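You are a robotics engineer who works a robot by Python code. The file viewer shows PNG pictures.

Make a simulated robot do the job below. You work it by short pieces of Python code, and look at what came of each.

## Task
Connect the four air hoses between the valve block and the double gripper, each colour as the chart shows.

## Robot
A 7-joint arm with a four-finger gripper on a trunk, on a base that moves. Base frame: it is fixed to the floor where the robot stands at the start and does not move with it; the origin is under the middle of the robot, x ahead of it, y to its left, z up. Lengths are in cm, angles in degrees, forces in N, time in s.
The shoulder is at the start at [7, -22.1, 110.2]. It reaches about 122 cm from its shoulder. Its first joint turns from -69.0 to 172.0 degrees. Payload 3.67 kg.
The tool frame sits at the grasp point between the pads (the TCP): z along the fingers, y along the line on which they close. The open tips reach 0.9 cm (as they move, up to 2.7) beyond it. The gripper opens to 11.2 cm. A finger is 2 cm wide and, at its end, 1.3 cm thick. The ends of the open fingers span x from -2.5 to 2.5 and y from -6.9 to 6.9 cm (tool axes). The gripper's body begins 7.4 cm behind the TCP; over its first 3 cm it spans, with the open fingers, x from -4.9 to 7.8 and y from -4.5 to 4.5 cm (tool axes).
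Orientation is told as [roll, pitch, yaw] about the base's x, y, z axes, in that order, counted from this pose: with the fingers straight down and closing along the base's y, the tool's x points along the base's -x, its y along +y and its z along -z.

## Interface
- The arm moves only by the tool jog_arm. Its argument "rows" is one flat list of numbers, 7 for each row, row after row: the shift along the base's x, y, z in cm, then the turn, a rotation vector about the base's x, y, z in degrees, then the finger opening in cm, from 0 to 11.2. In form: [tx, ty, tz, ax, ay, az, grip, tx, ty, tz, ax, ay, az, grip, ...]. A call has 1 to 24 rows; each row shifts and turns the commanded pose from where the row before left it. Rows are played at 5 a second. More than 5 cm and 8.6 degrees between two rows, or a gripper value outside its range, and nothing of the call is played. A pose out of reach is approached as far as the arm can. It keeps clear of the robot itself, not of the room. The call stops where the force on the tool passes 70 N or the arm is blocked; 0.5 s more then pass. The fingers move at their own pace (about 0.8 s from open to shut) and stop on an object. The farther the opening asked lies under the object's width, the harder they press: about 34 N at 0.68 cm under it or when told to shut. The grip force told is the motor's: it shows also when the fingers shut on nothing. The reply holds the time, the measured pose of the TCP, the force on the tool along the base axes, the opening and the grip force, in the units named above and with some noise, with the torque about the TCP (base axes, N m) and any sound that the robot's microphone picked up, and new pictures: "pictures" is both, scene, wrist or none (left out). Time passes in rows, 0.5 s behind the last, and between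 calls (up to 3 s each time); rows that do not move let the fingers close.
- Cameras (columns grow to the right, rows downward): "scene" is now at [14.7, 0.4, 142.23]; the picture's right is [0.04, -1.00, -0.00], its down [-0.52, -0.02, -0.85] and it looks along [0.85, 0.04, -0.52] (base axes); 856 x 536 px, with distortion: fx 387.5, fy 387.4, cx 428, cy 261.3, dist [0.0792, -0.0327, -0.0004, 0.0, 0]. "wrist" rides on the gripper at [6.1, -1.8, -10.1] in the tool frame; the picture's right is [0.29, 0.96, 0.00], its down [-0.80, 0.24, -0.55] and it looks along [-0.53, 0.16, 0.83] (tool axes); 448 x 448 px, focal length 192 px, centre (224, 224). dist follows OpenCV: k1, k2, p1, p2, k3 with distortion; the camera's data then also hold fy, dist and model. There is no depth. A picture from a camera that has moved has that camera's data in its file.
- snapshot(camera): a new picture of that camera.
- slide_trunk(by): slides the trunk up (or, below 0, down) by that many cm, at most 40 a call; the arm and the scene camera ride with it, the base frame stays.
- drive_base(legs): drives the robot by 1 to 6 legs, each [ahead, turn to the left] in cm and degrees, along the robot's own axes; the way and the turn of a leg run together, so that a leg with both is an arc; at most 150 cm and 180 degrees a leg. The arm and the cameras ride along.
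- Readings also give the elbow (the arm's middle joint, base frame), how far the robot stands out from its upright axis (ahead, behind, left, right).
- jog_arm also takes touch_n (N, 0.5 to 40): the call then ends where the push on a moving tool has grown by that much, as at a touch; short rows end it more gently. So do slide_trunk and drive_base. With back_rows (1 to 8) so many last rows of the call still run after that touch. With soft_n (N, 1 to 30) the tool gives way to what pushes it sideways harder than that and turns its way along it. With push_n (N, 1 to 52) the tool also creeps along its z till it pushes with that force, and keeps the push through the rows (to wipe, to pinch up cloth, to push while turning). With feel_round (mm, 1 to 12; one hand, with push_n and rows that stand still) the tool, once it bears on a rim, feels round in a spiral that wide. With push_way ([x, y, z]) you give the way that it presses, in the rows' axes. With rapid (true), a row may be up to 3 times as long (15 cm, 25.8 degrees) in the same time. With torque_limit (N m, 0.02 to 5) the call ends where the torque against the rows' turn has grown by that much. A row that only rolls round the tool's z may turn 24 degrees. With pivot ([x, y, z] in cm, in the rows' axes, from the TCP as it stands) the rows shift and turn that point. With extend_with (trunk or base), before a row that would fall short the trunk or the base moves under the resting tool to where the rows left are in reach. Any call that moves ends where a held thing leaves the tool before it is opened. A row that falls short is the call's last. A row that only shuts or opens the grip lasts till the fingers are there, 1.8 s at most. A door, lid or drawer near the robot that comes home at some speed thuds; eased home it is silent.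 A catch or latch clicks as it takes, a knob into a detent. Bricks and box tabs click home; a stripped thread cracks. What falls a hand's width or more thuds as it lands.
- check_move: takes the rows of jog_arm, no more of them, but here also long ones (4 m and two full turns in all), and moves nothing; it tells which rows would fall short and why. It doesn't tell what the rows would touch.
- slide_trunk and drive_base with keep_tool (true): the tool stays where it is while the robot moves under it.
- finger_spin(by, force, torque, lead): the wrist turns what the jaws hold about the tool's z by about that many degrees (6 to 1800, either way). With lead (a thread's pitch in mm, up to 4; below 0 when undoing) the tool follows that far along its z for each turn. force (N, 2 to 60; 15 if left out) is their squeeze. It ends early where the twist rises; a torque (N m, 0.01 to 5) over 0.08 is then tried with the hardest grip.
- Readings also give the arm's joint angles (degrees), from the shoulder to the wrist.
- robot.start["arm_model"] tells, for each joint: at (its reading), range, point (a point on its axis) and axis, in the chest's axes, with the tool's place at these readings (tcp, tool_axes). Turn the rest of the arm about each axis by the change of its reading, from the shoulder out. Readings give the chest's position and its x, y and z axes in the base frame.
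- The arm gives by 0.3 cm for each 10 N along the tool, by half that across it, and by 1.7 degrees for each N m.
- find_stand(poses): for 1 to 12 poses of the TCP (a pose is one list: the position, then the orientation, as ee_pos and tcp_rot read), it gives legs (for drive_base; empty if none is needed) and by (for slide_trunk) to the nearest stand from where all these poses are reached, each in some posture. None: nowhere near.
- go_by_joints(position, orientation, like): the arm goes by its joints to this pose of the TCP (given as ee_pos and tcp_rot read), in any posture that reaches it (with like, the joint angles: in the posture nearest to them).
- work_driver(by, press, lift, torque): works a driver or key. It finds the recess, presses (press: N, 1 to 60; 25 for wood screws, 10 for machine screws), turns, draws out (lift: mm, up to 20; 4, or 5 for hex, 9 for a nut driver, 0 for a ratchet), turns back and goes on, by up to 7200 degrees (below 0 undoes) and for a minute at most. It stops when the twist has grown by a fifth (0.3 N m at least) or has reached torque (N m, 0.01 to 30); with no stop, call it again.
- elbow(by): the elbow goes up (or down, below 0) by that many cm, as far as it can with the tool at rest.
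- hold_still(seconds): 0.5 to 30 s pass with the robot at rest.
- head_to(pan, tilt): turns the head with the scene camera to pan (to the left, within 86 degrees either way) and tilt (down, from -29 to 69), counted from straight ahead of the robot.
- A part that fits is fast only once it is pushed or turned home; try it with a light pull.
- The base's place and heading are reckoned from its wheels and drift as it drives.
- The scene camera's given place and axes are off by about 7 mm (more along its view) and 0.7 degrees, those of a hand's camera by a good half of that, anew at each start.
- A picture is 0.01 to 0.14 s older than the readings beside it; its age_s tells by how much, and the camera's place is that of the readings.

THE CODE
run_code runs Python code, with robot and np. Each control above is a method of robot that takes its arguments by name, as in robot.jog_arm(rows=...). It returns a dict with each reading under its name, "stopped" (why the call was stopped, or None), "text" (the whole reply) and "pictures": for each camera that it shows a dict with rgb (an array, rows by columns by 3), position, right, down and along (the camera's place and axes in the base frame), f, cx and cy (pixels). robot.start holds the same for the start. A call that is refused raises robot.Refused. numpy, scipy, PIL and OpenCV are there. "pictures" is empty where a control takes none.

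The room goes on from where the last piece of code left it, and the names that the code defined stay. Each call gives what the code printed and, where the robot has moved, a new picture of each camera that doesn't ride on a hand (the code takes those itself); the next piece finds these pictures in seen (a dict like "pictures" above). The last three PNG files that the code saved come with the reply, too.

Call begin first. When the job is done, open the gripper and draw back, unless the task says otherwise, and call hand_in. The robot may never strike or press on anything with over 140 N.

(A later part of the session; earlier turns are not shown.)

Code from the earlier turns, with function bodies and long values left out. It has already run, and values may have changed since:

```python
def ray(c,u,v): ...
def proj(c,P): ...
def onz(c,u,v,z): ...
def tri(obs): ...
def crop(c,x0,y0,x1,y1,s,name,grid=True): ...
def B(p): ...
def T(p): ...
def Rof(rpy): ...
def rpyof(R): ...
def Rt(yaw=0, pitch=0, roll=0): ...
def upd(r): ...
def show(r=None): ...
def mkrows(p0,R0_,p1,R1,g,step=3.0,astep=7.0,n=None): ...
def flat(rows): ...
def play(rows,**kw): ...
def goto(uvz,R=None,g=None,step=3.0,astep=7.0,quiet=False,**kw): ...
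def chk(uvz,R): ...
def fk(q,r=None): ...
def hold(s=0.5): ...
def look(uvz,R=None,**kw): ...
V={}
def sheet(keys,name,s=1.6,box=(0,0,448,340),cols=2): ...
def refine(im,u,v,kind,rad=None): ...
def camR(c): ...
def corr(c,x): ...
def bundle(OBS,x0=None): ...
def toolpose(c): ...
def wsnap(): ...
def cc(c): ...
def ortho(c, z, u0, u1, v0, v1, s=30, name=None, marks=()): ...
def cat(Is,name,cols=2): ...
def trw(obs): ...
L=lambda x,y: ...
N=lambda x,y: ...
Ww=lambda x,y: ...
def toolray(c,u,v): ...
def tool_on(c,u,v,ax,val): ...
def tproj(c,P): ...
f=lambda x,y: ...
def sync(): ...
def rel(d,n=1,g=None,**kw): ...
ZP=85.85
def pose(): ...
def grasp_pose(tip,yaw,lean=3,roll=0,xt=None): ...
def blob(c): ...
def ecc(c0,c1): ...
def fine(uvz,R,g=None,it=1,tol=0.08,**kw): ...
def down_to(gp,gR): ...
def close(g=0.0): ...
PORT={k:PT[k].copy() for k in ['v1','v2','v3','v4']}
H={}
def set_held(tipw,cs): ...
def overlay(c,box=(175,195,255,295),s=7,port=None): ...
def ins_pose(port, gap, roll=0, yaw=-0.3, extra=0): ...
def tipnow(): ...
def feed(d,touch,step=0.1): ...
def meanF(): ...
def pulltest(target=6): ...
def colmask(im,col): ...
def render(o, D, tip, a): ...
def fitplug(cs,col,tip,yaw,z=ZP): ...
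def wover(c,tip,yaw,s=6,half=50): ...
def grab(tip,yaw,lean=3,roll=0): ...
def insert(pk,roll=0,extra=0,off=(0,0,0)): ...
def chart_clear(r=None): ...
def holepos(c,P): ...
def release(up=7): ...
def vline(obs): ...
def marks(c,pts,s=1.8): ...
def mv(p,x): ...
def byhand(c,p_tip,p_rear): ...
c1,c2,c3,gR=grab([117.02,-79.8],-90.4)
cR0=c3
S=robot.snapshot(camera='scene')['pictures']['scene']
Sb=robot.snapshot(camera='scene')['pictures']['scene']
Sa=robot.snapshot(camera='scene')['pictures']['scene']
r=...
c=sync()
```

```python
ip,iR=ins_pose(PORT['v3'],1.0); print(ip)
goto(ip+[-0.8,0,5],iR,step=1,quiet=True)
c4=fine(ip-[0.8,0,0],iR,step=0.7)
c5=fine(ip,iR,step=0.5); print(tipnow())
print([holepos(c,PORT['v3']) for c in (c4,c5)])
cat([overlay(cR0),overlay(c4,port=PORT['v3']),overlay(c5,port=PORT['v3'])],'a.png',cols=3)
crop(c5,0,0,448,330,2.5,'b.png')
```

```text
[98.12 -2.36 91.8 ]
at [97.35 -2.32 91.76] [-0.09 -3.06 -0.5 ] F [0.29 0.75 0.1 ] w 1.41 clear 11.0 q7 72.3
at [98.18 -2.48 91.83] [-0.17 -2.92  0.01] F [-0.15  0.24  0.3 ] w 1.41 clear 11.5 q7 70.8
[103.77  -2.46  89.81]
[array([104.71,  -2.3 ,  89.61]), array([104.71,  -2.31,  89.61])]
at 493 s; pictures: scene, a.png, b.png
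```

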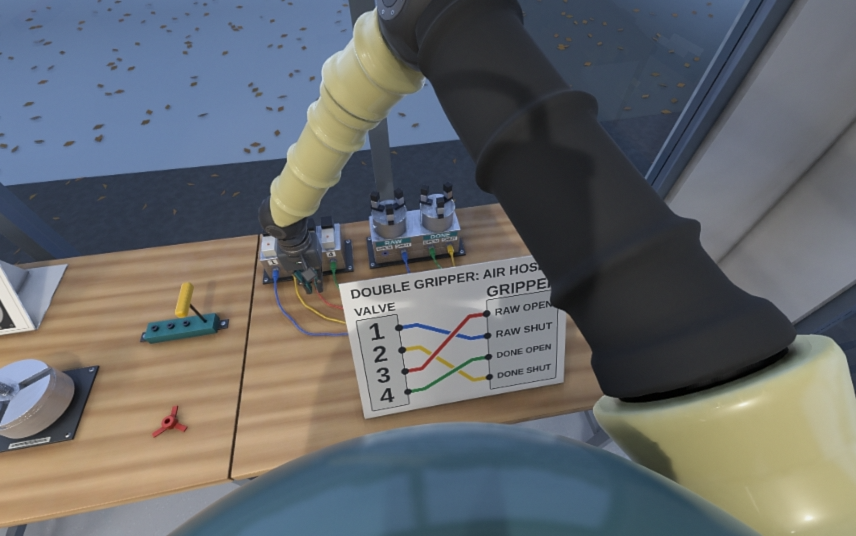

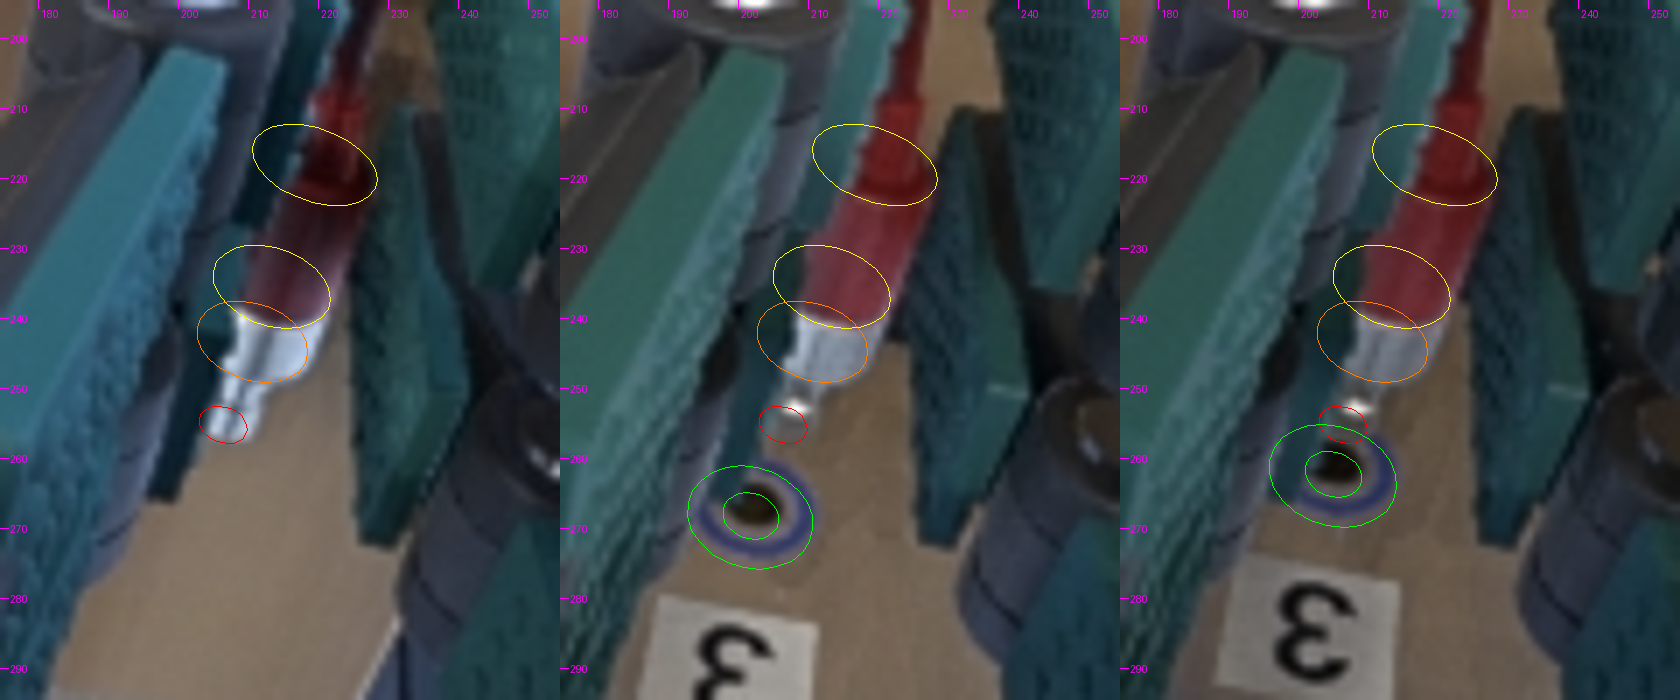

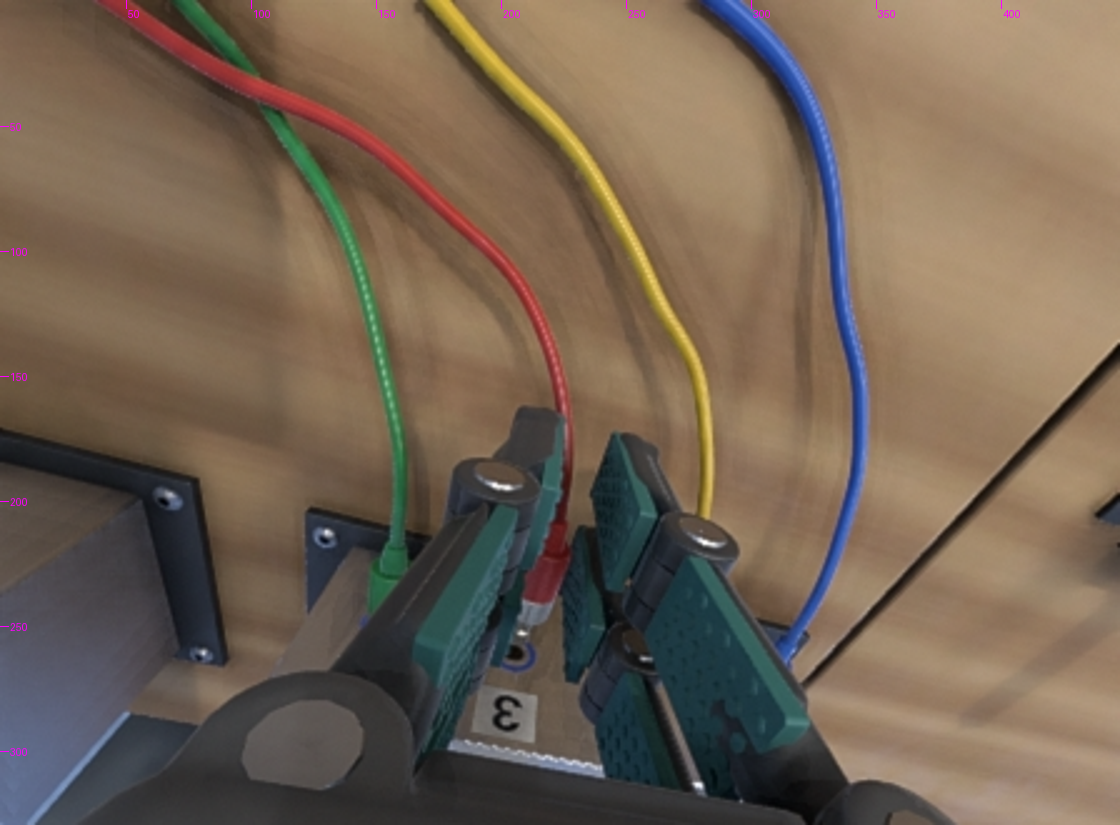

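```python
PORT['v3']=np.array([104.63,-2.33,89.68])
H['tip']=np.array([-5.45,0.04,2.32])
ok=insert('v3')
if ok: pulltest()
```

```text
at [98.66 -2.37 91.71] [ 0.3  -2.95 -0.45] F [-0.15  0.65  0.1 ] w 1.41 clear 11.8 q7 70.6
tip [104.22  -2.37  89.67]
feed 1.6 tip [104.9   -2.21  89.66] F0 [ 0.71 -1.31 -1.6 ] F [ 0.08 -0.99 -2.37] Tq [-0.04  0.12 -0.04] w 1.41 ["stopped in row 11: the force on the tool changed by as much as was asked; the commanded pose now lies on the row's line, as far along as the tool got"]
depth 0.273696485263315
at 497 s; pictures: scene, a.png
```

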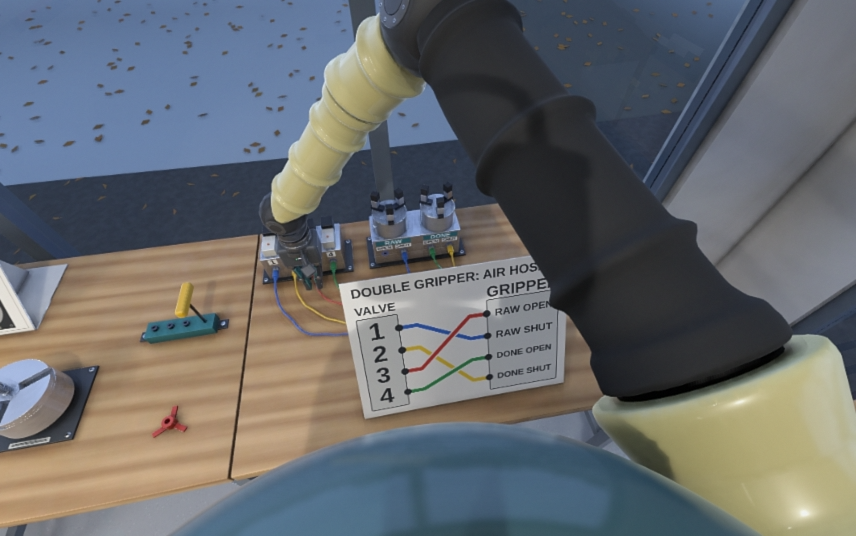

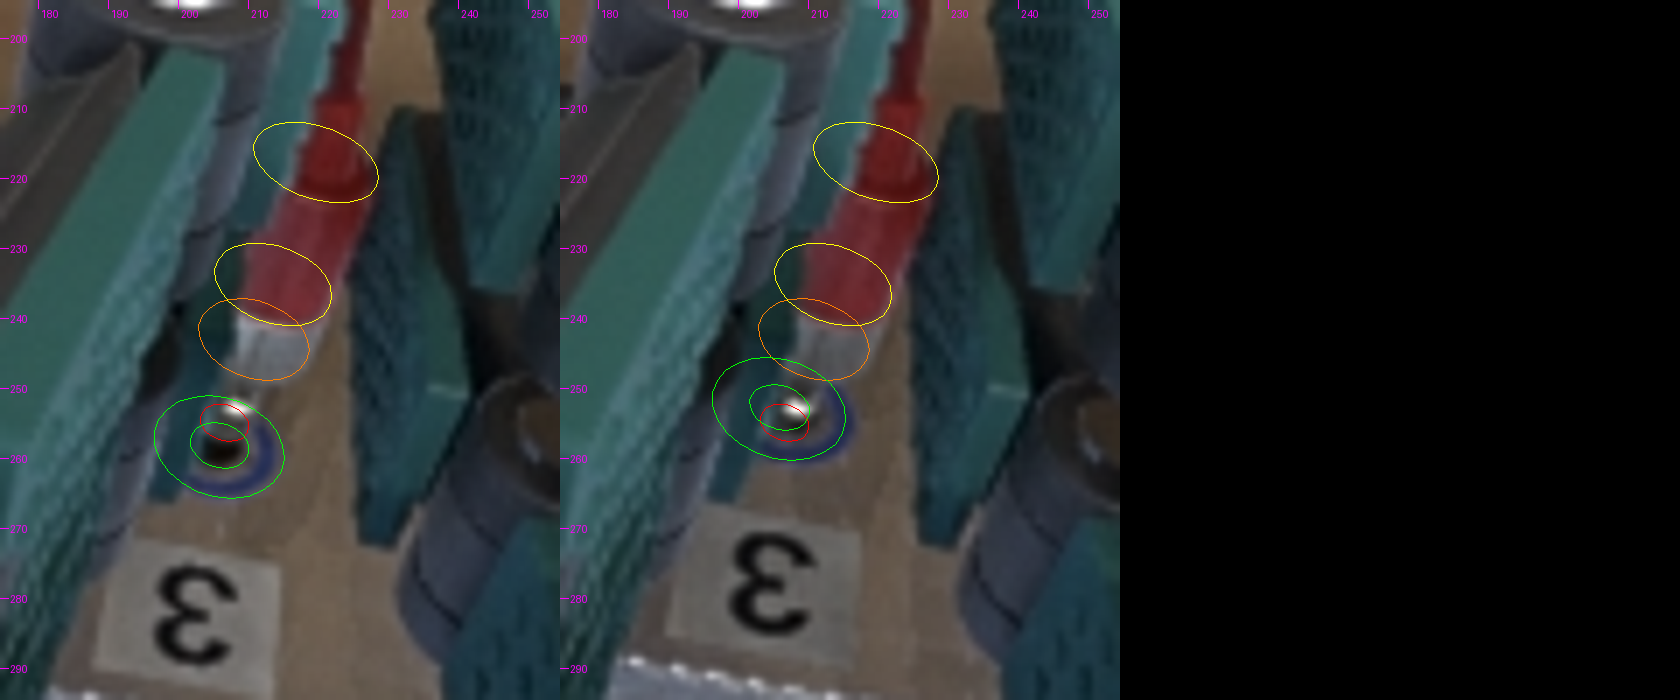

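```python
rel([0,-0.04,-0.09]); print(meanF())
cb=feed(0.9,9); depth=tipnow()[0]-PORT['v3'][0]; print(depth)
ims=[overlay(cb,port=PORT['v3'])]
if depth>0.5:
    cd=feed(float(np.round(1.5-depth+0.6,1)),25); ims.append(overlay(cd,port=PORT['v3'])); depth=tipnow()[0]-PORT['v3'][0]; print(depth)
    if depth>1.3: pulltest()
cat(ims,'a.png')
```

```text
[ 0.39 -0.74 -2.4 ]
feed 0.9 tip [105.62  -2.42  89.64] F0 [-5.79 -1.35 -2.1 ] F [-5.4  -1.43 -1.83] Tq [-0.02  0.22 -0.04] w 1.41 []
0.9928731141987868
feed 1.1 tip [106.24  -2.35  89.6 ] F0 [-16.85  -0.67  -0.6 ] F [-16.98  -1.22   0.22] Tq [-0.02  0.31 -0.04] w 1.41 ['heard: snap']
1.6084176001874084
  tip [106.2   -2.3   89.48] F [-17.19  -1.02   0.2 ]
  tip [106.2   -2.31  89.48] F [-9.58  0.76 -1.67]
  tip [106.19  -2.29  89.49] F [-0.55  2.72 -2.26]
  tip [106.33  -2.43  89.53] F [ 4.04  2.27 -2.79]
pull: tip [106.26  -2.31  89.6 ] F [ 7.06  1.82 -3.42]
at 508 s; pictures: scene, a.png
```

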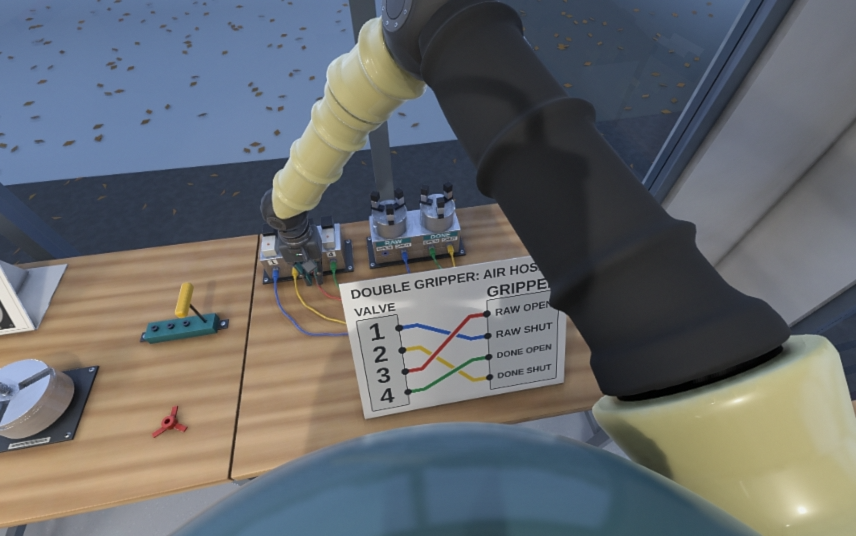

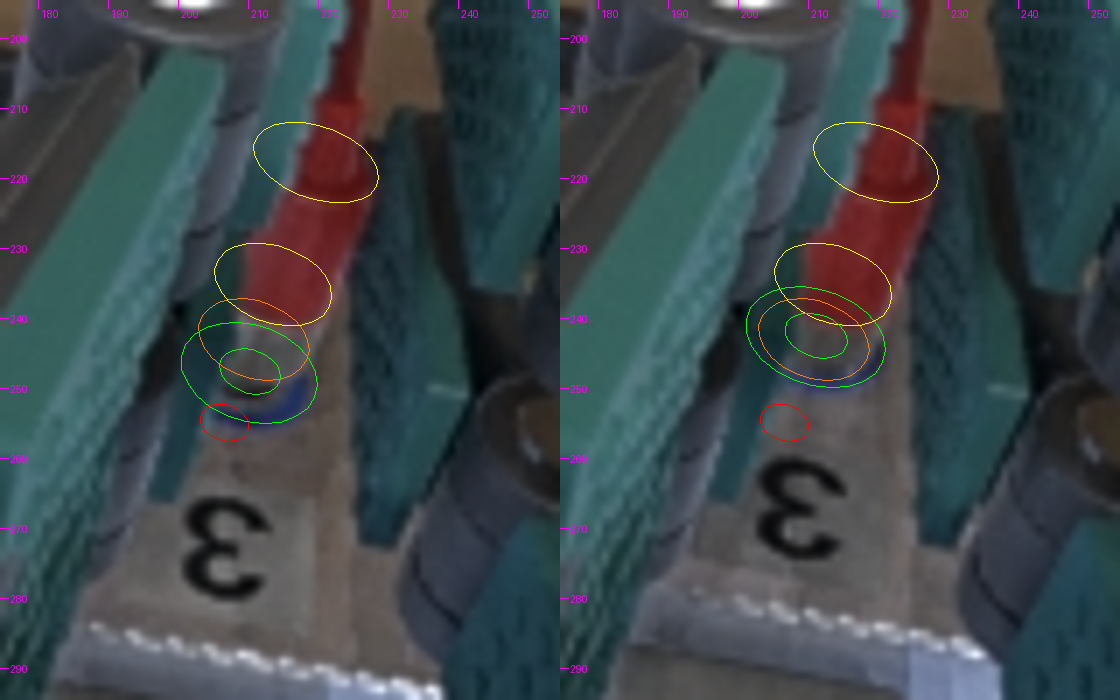

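```python
release()
goto([96,-15,106],Rt(0),g=11.2,step=3,quiet=True)
V['E']=look([96,-42,110],Rt(-20),step=3)
cat([ortho(V['E'],ZP,78,112,-76,0,20)],'a.png',cols=1)
```

```text
relaxed [ 1.9   0.27 -2.15]
t 513.3 uvz [98.1  -2.37 98.57] rpy [ 0.2 -3.2 -0.3] F [ 0.05  0.61 -0.1 ] Tq [-0.01  0.   -0.01] w 2.96 g 0.0 stop None q [115.5, -11.1, 35.3, 90.5, -52.3, -36.5, 70.0] elb [ 81.43 -30.15 157.25] {}
t 517.9 uvz [ 96.06 -42.04 109.97] rpy [ -0.1   0.  -20.3] F [ 1.14 -0.39 -0.7 ] Tq [ 0.    0.02 -0.02] w 11.14 g 0.1 stop None q [133.6, 22.5, 19.1, 112.0, -53.2, -37.5, 63.5] elb [ 71.39 -60.89 168.73] {}
clear 9.9
at 518 s; pictures: scene, a.png
```

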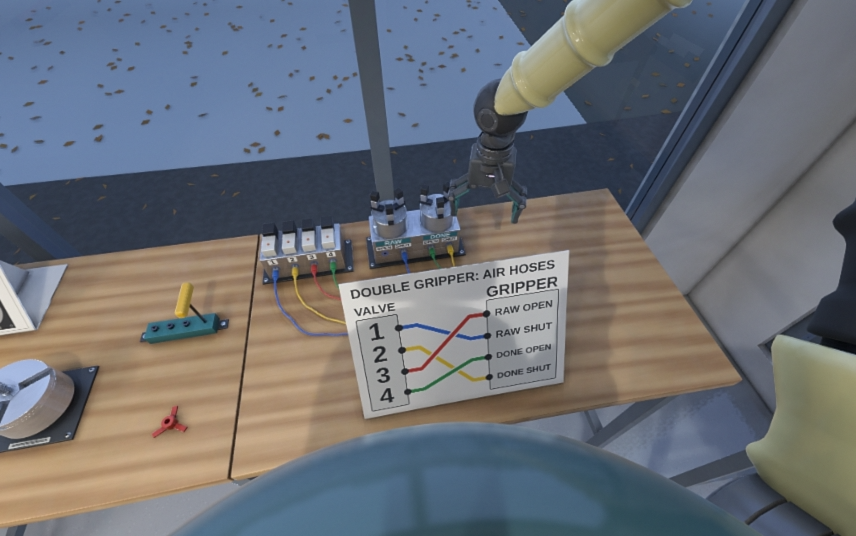

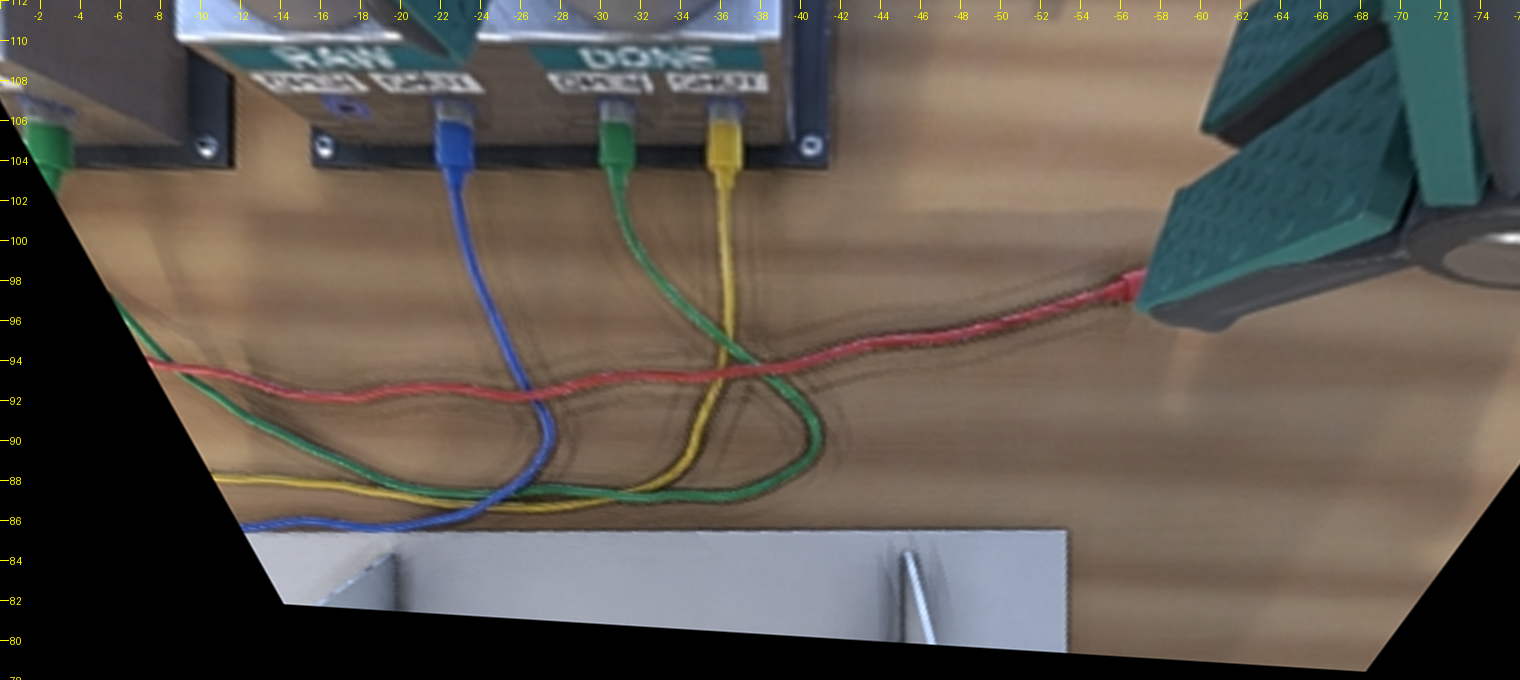

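```python
V['F']=look([102,-57,96],Rt(0),step=3)
gp,gR=grasp_pose([98.7,-60.3],-73)
goto(gp+[0,0,9],gR,g=2.8,step=3,quiet=True)
c=fine(gp+[0,0,4.0],gR,step=2); V['G']=c
cat([ortho(V['F'],ZP,93,103,-64,-50,50),ortho(c,ZP,93,103,-64,-50,50),crop(V['F'],150,90,290,190,5,None),crop(c,170,160,270,260,5,None)],'a.png')
```

```text
t 520.6 uvz [101.98 -56.98  95.98] rpy [0.3 0.1 0.1] F [-0.56 -0.17 -0.5 ] Tq [0.01 0.01 0.  ] w 11.14 g 0.0 stop None q [117.5, 34.3, 19.0, 96.3, -60.6, -37.6, 31.2] elb [ 73.89 -70.46 155.07] {}
clear 15.9
at [ 97.02 -55.05  91.97] [ -0.28  -3.05 -72.85] F [-0.61  0.46 -0.2 ] w 2.8 clear 10.3 q7 100.2
at 525 s; pictures: scene, a.png
```

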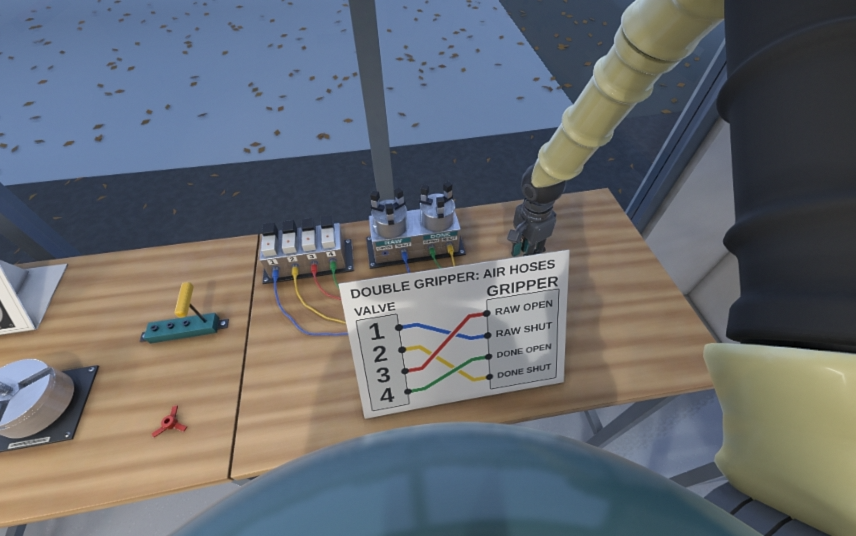

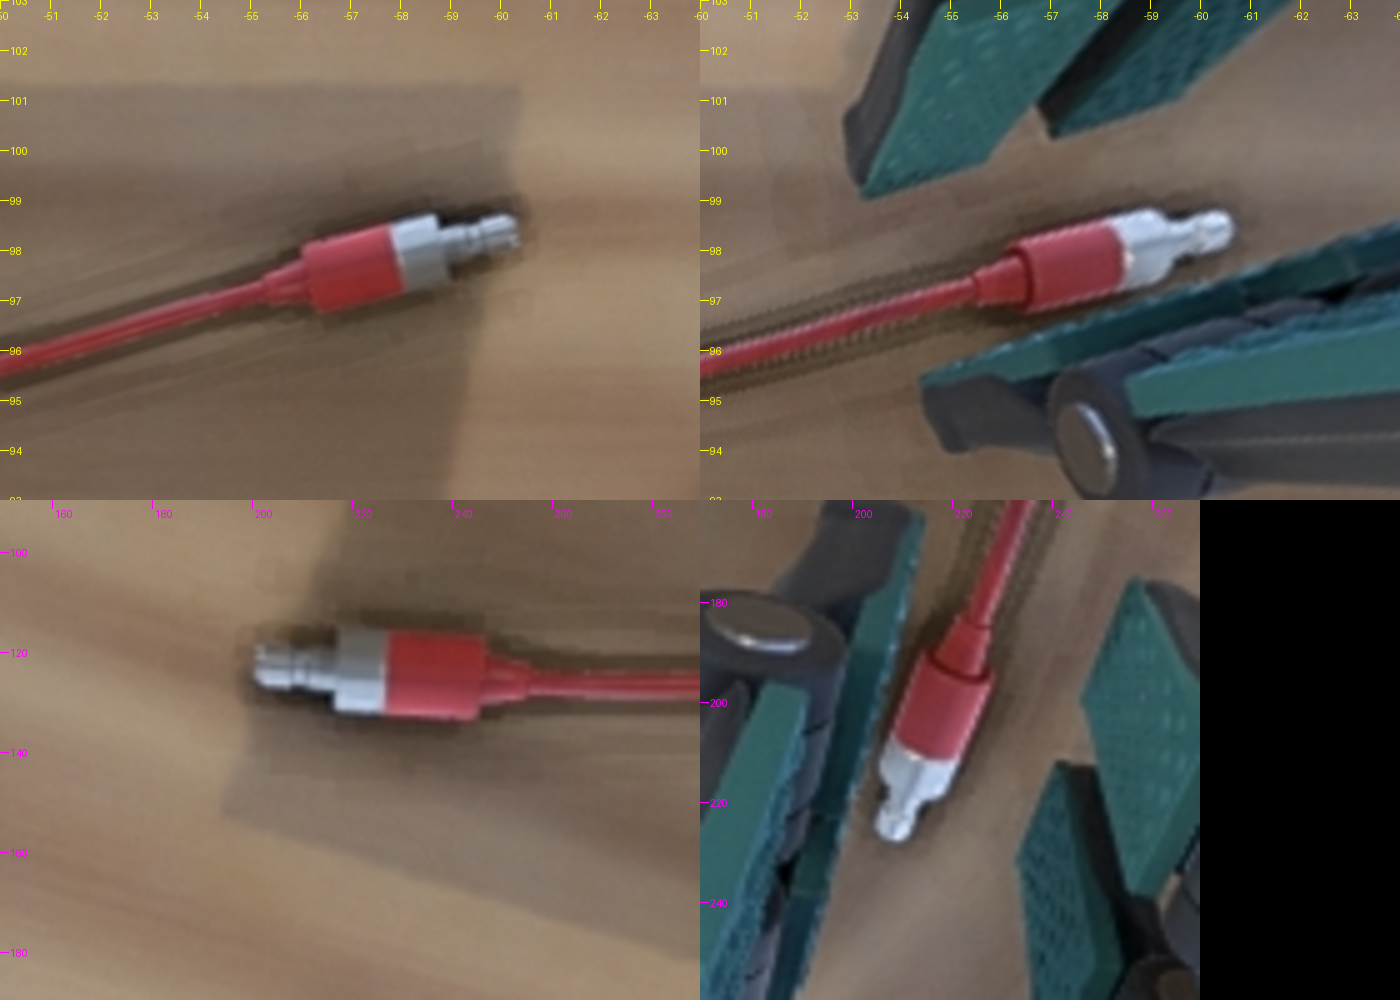

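```python
c1,c2,c3,gR=grab([98.43,-60.4],-76.5); H['tip'][1]=0.04
PORT['vro']=np.array([104.68,-20.12,89.62])
ip,iR=ins_pose(PORT['vro'],1.0,roll=-13); print(ip)
goto([96.5,-50,98],gR,quiet=True,step=1.2); print(chart_clear())
goto([96,-38,103],Rt(-35,-3),quiet=True,step=1.0,astep=5); print(chart_clear())
goto([96,-20,102],Rt(0,-3),quiet=True,step=1.0,astep=5); print(chart_clear())
goto(ip+[-1.5,0,5],iR,step=1.0,astep=5); print(chart_clear())
c=sync()
cat([overlay(c3),overlay(c)],'a.png',cols=2)
crop(c,0,0,448,330,2.5,'b.png')
```

```text
at [ 97.13 -55.07  89.22] [  0.23  -2.79 -76.69] F [-0.7  -0.75 -0.5 ] w 2.8 clear 9.5 q7 102.4
down [ 97.14 -54.92  87.87] [ -0.09  -3.17 -76.2 ] F [-0.53  0.34 -0.2 ]
closed [ 97.15 -54.94  87.87] [ -0.08  -3.17 -76.2 ] w 1.41 g 33.8 F [0.06 0.03 0.74] Tq [ 0.   -0.03  0.01]
tip in tool (before centring) [-5.5  -0.05  2.33]
axis [-1.    0.    0.06]
lifted w 1.41 F [-0.24  0.14 -0.6 ]
[ 98.06 -19.68  91.6 ]
10.0
9.3
9.2
t 541.6 uvz [ 96.61 -19.69  96.54] rpy [-12.9  -3.    0.8] F [-0.03  0.32  0.  ] Tq [-0.05  0.03 -0.01] w 1.41 g 33.6 stop None q [119.0, -7.8, 24.8, 100.5, -59.2, -36.9, 71.7] elb [ 80.98 -33.45 160.24] {}
9.4
at 542 s; pictures: scene, a.png, b.png
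```

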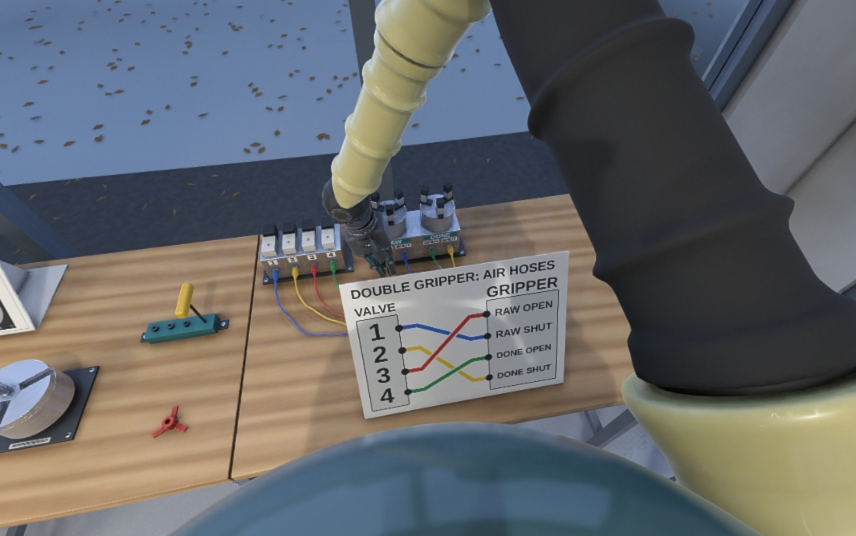

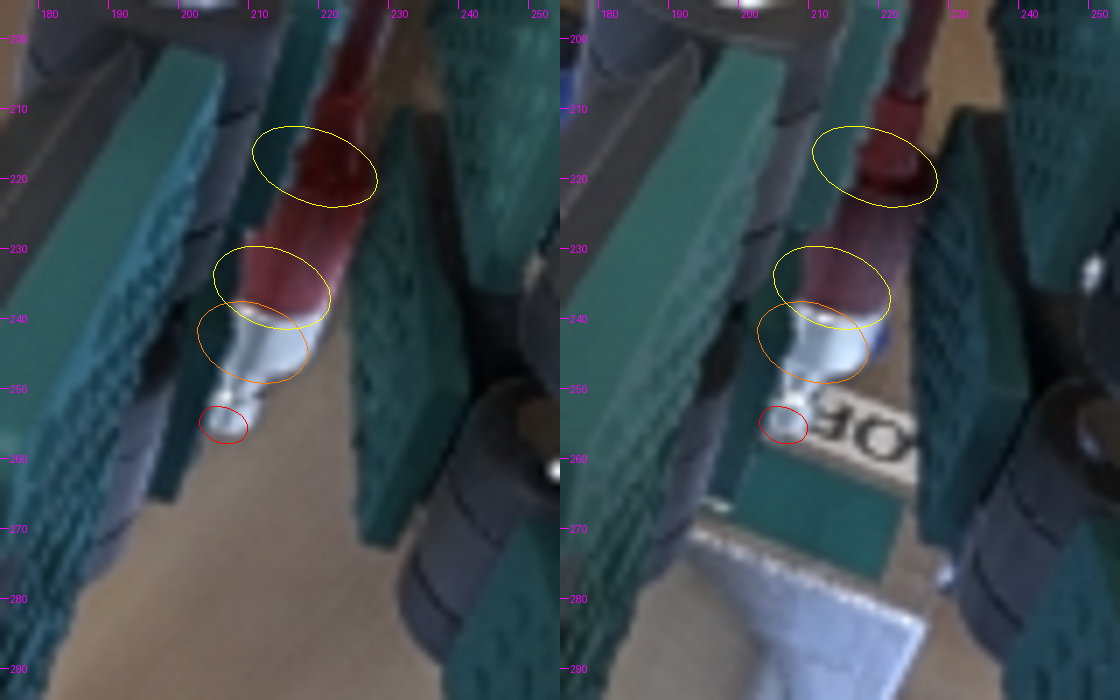

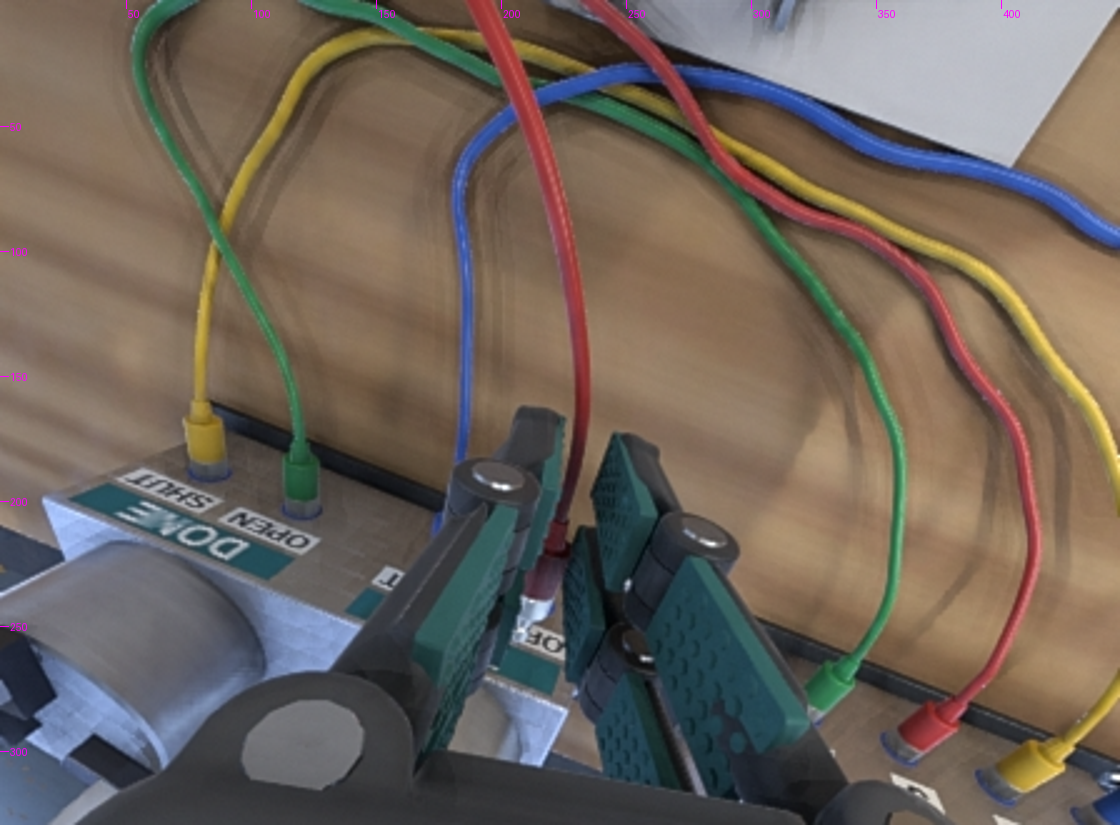

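```python
H['tip']=np.array([-5.42,0.04,2.33])
ip,iR=ins_pose(PORT['vro'],1.0,roll=-13)
c4=fine(ip-[1.2,0,0],iR,step=0.7)
c5=fine(ip,iR,step=0.5); print(tipnow())
hp=[holepos(c,PORT['vro']) for c in (c4,c5)]; print(hp)
cat([overlay(c4,port=PORT['vro']),overlay(c5,port=PORT['vro'])],'a.png',cols=2)
```

```text
at [ 96.84 -19.77  91.62] [-12.9   -2.87   0.1 ] F [-0.34  0.29  0.5 ] w 1.41 clear 9.2 q7 73.4
at [ 98.15 -19.65  91.63] [-12.88  -3.04   0.68] F [0.31 0.85 0.  ] w 1.41 clear 10.1 q7 71.5
[103.69 -20.07  89.64]
[array([104.68, -20.16,  89.64]), array([104.68, -20.03,  89.78])]
at 546 s; pictures: scene, a.png
```

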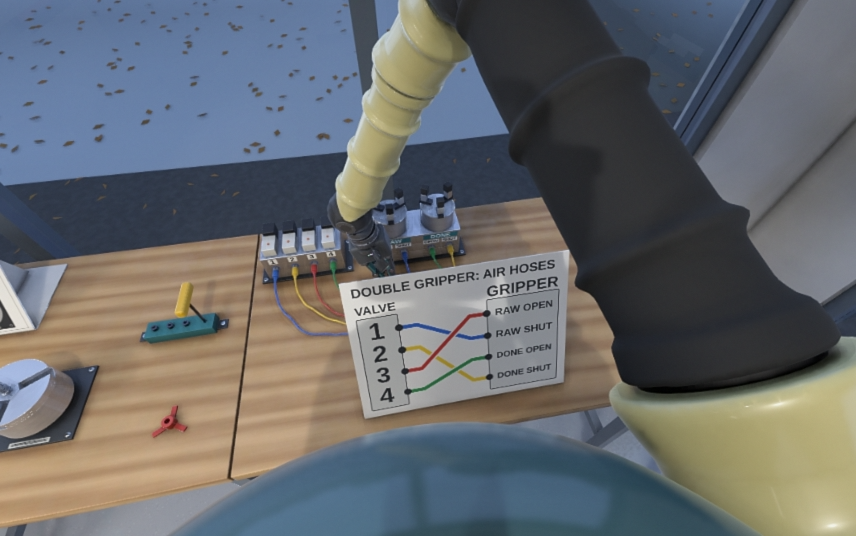

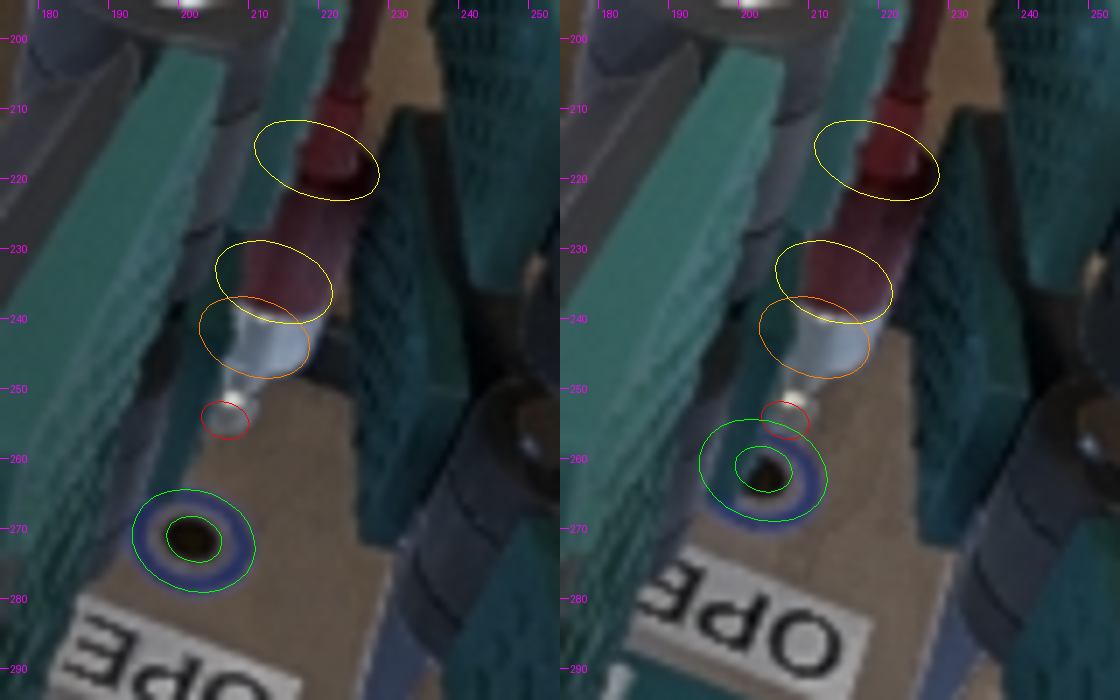

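```python
PORT['vro']=np.array([104.7,-20.12,89.62])
ok=insert('vro',roll=-13)
if ok: pulltest()
```

```text
at [ 98.82 -19.84  91.78] [-13.26  -2.84   0.44] F [ 0.29 -0.07  0.5 ] w 1.41 clear 10.9 q7 70.5
tip [104.35 -20.29  89.78]
feed 1.6 tip [105.4  -20.07  89.67] F0 [ 0.49 -0.53  0.  ] F [0.09 0.9  0.1 ] Tq [0.   0.02 0.04] w 1.41 ["stopped in row 13: the force on the tool changed by as much as was asked; the commanded pose now lies on the row's line, as far along as the tool got"]
feed 1.4 tip [106.23 -20.19  89.65] F0 [-11.48   2.33   1.1 ] F [-11.85   2.02   1.85] Tq [0.03 0.19 0.04] w 1.41 ['heard: snap']
depth 1.525819509643668
  tip [106.31 -20.17  89.65] F [-11.53   1.9    1.  ]
  tip [106.31 -20.17  89.66] F [-2.72  2.34 -0.23]
  tip [106.31 -20.23  89.61] F [2.14 2.33 0.12]
pull: tip [106.35 -19.97  89.6 ] F [ 7.21  1.9  -0.67]
at 558 s; pictures: scene, a.png
```

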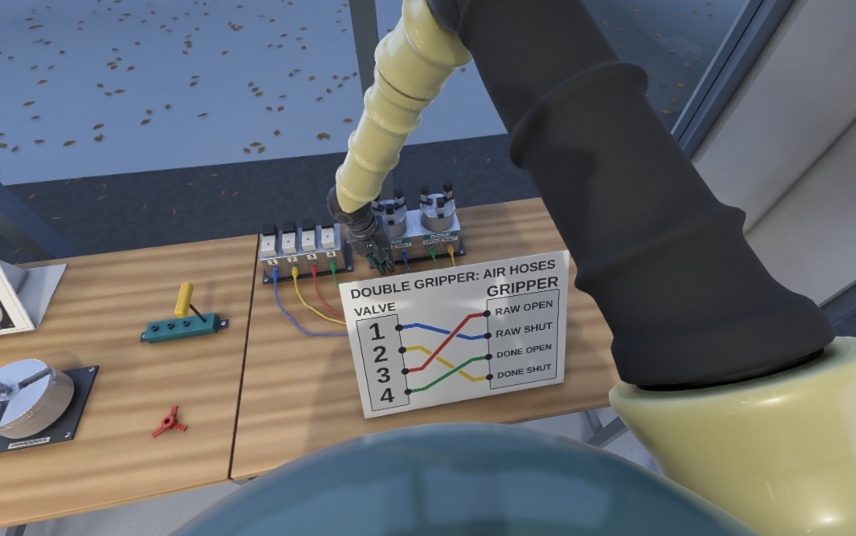

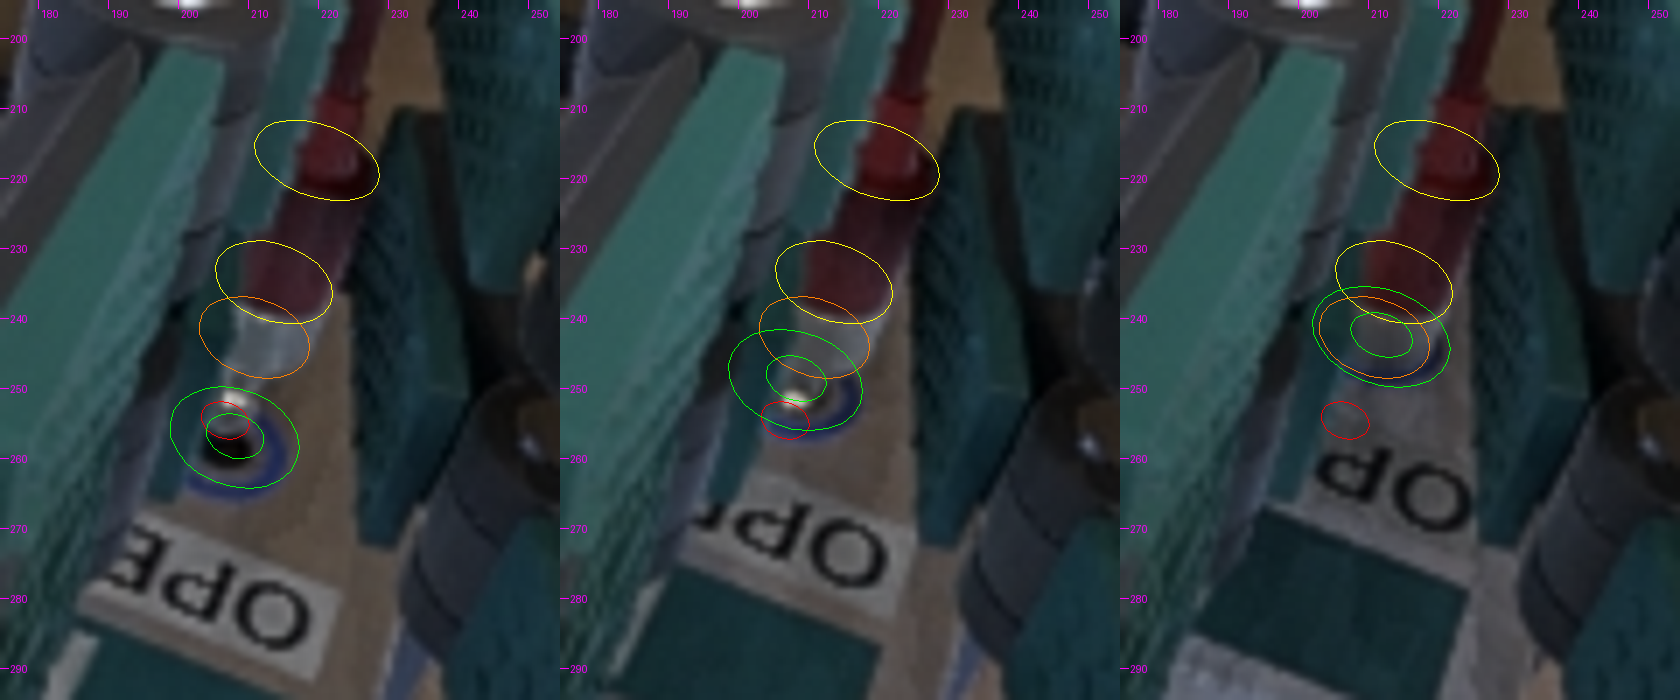

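```python
release()
V['H']=look([97,-1,98],Rt(0,-8),g=11.2,step=2)
V['I']=look([96.5,-27,99],Rt(0,-8),step=2)
V['J']=look([96,-16,122],Rt(0,12),step=3)
def rot(c,box,s): return crop(c,*box,s,None,grid=False).rotate(180)
cat([rot(V['H'],(110,150,330,290),4),rot(V['I'],(110,150,330,290),4)],'a.png')
ortho(V['J'],87,70,112,-56,16,20,'b.png')
```

```text
relaxed [-0.05  2.84  0.56]
t 563.0 uvz [ 98.12 -18.09  98.38] rpy [-13.1  -3.    0.3] F [-0.17  0.15  0.  ] Tq [-0.03  0.02 -0.01] w 2.96 g 0.1 stop None q [119.7, -8.0, 26.3, 98.2, -56.3, -39.8, 69.2] elb [ 80.63 -33.47 160.39] {}
t 565.8 uvz [96.81 -1.13 97.82] rpy [ 0.3 -7.8  0.2] F [-0.39 -0.32  0.  ] Tq [-0.01  0.04 -0.01] w 11.19 g 0.0 stop None q [117.4, -15.0, 33.4, 93.0, -57.7, -31.5, 78.0] elb [ 80.03 -26.62 158.13] {}
clear 11.9
t 569.6 uvz [ 96.63 -27.07  98.93] rpy [-0.3 -8.2  0.3] F [-0.15  0.24 -0.5 ] Tq [ 0.    0.02 -0.01] w 11.19 g 0.0 stop None q [124.4, 0.9, 18.8, 110.4, -68.5, -18.7, 73.9] elb [ 79.12 -42.01 164.39] {}
clear 8.2
t 572.4 uvz [ 95.8  -15.86 121.95] rpy [ 0.  11.9 -0.1] F [ 0.07 -0.53 -0.2 ] Tq [ 0.01 -0.01 -0.03] w 11.19 g 0.1 stop None q [128.9, 10.5, 44.5, 98.1, -37.9, -63.1, 52.1] elb [ 75.79 -49.12 168.59] {}
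clear 12.6
at 572 s; pictures: scene, a.png, b.png
```

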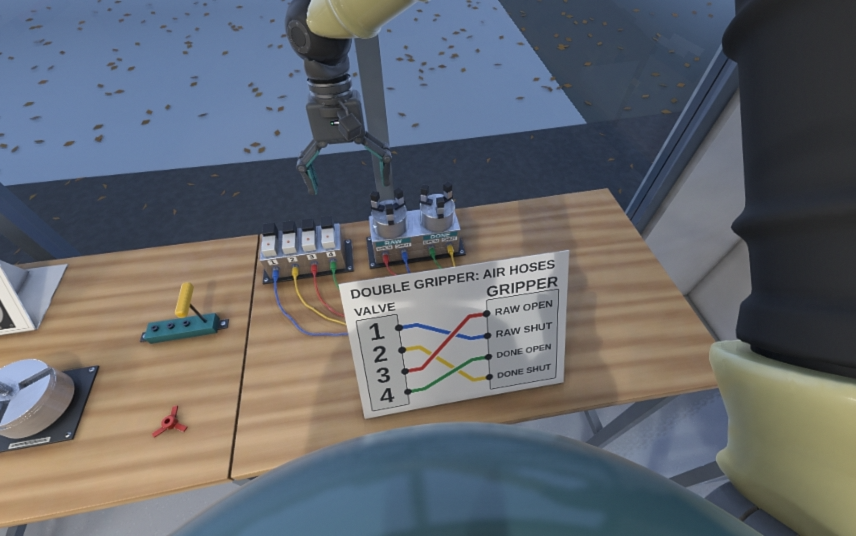

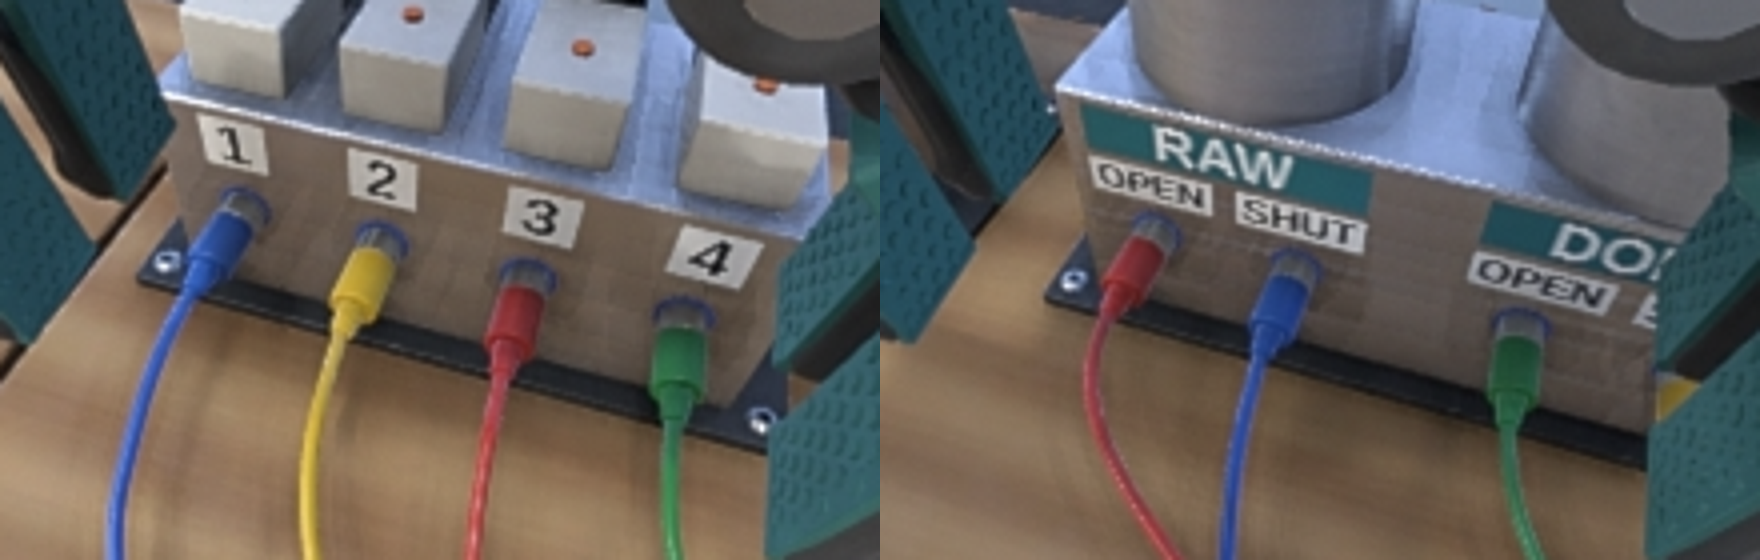

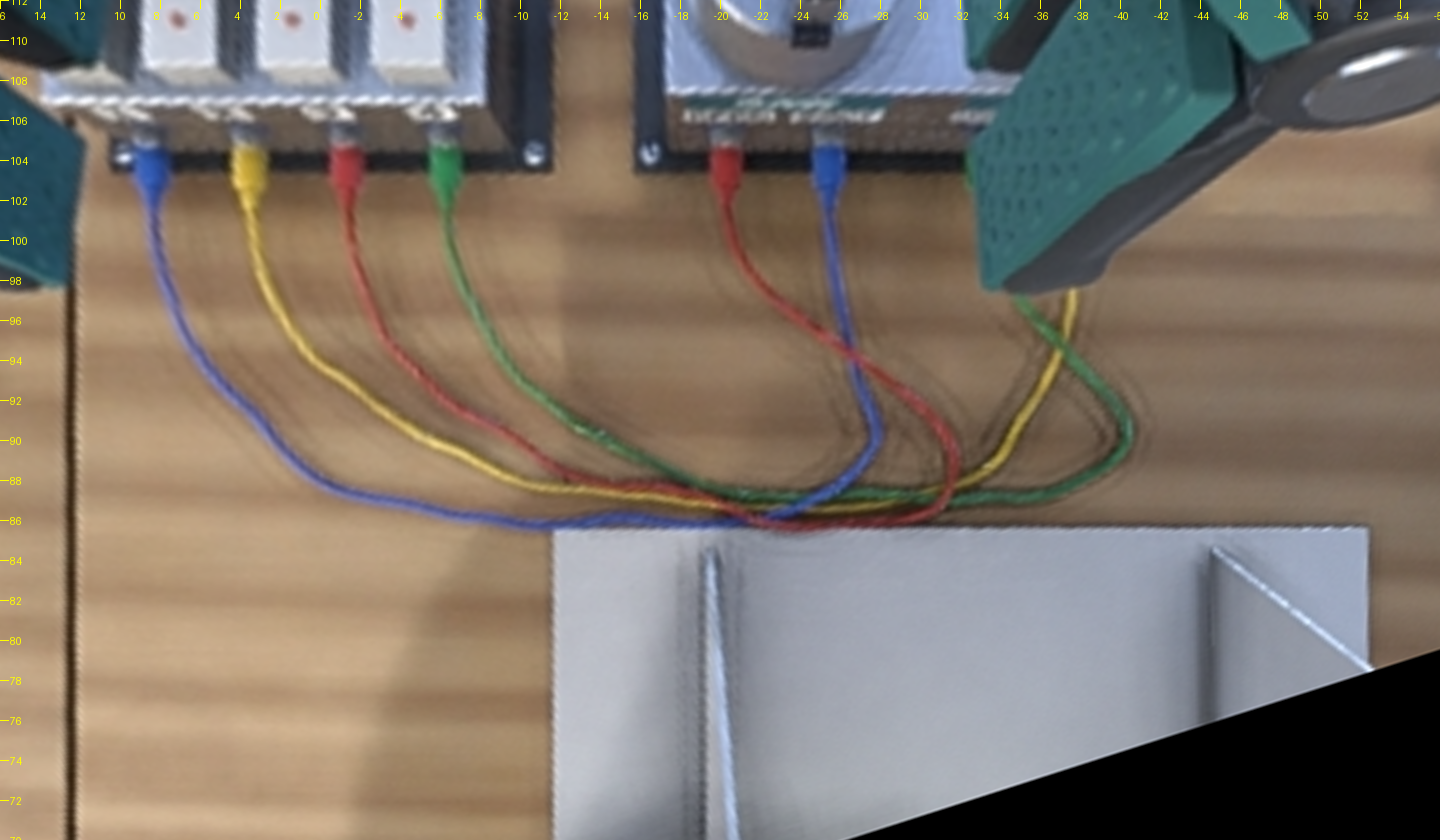

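```python
goto([96,-31,115],Rt(0,0),step=3,quiet=True)
V['K']=look([96,-31,103],Rt(0,-6),step=3)
rot(V['K'],(120,140,320,270),6).save('a.png')
goto([95,-25,128],Rt(0),step=3,quiet=True)
goto([70,2,140],Rt(0),g=11.2,step=4)
hold(2); show()
S=robot.snapshot(camera='scene')['pictures']['scene']; crop(S,230,160,600,430,4,'b.png',grid=False)
```

```text
t 575.8 uvz [ 95.88 -30.99 103.08] rpy [ 0.2 -6.3  0. ] F [0.73 0.03 0.7 ] Tq [-0.   -0.01  0.  ] w 11.19 g 0.1 stop None q [126.9, 10.8, 22.2, 112.9, -68.0, -26.2, 67.7] elb [ 77.22 -50.32 165.9 ] {}
clear 8.6
t 580.6 uvz [ 69.86   2.03 139.82] rpy [-0.1 -0.2 -0.1] F [-0.78 -0.22  0.3 ] Tq [ 0.01 -0.04 -0.04] w 11.19 g 0.1 stop None q [154.8, 0.3, 64.4, 113.2, -27.1, -58.6, 76.1] elb [ 57.85 -38.92 184.23] {}
t 582.6 uvz [ 70.02   2.05 139.86] rpy [-0.1  0.  -0. ] F [-0.34 -0.12  0.3 ] Tq [ 0.01  0.01 -0.02] w 11.19 g 0.2 stop None q [154.7, 0.4, 64.4, 113.1, -27.0, -58.8, 76.0] elb [ 57.76 -38.8  184.19] {}
at 583 s; pictures: scene, a.png, b.png
```

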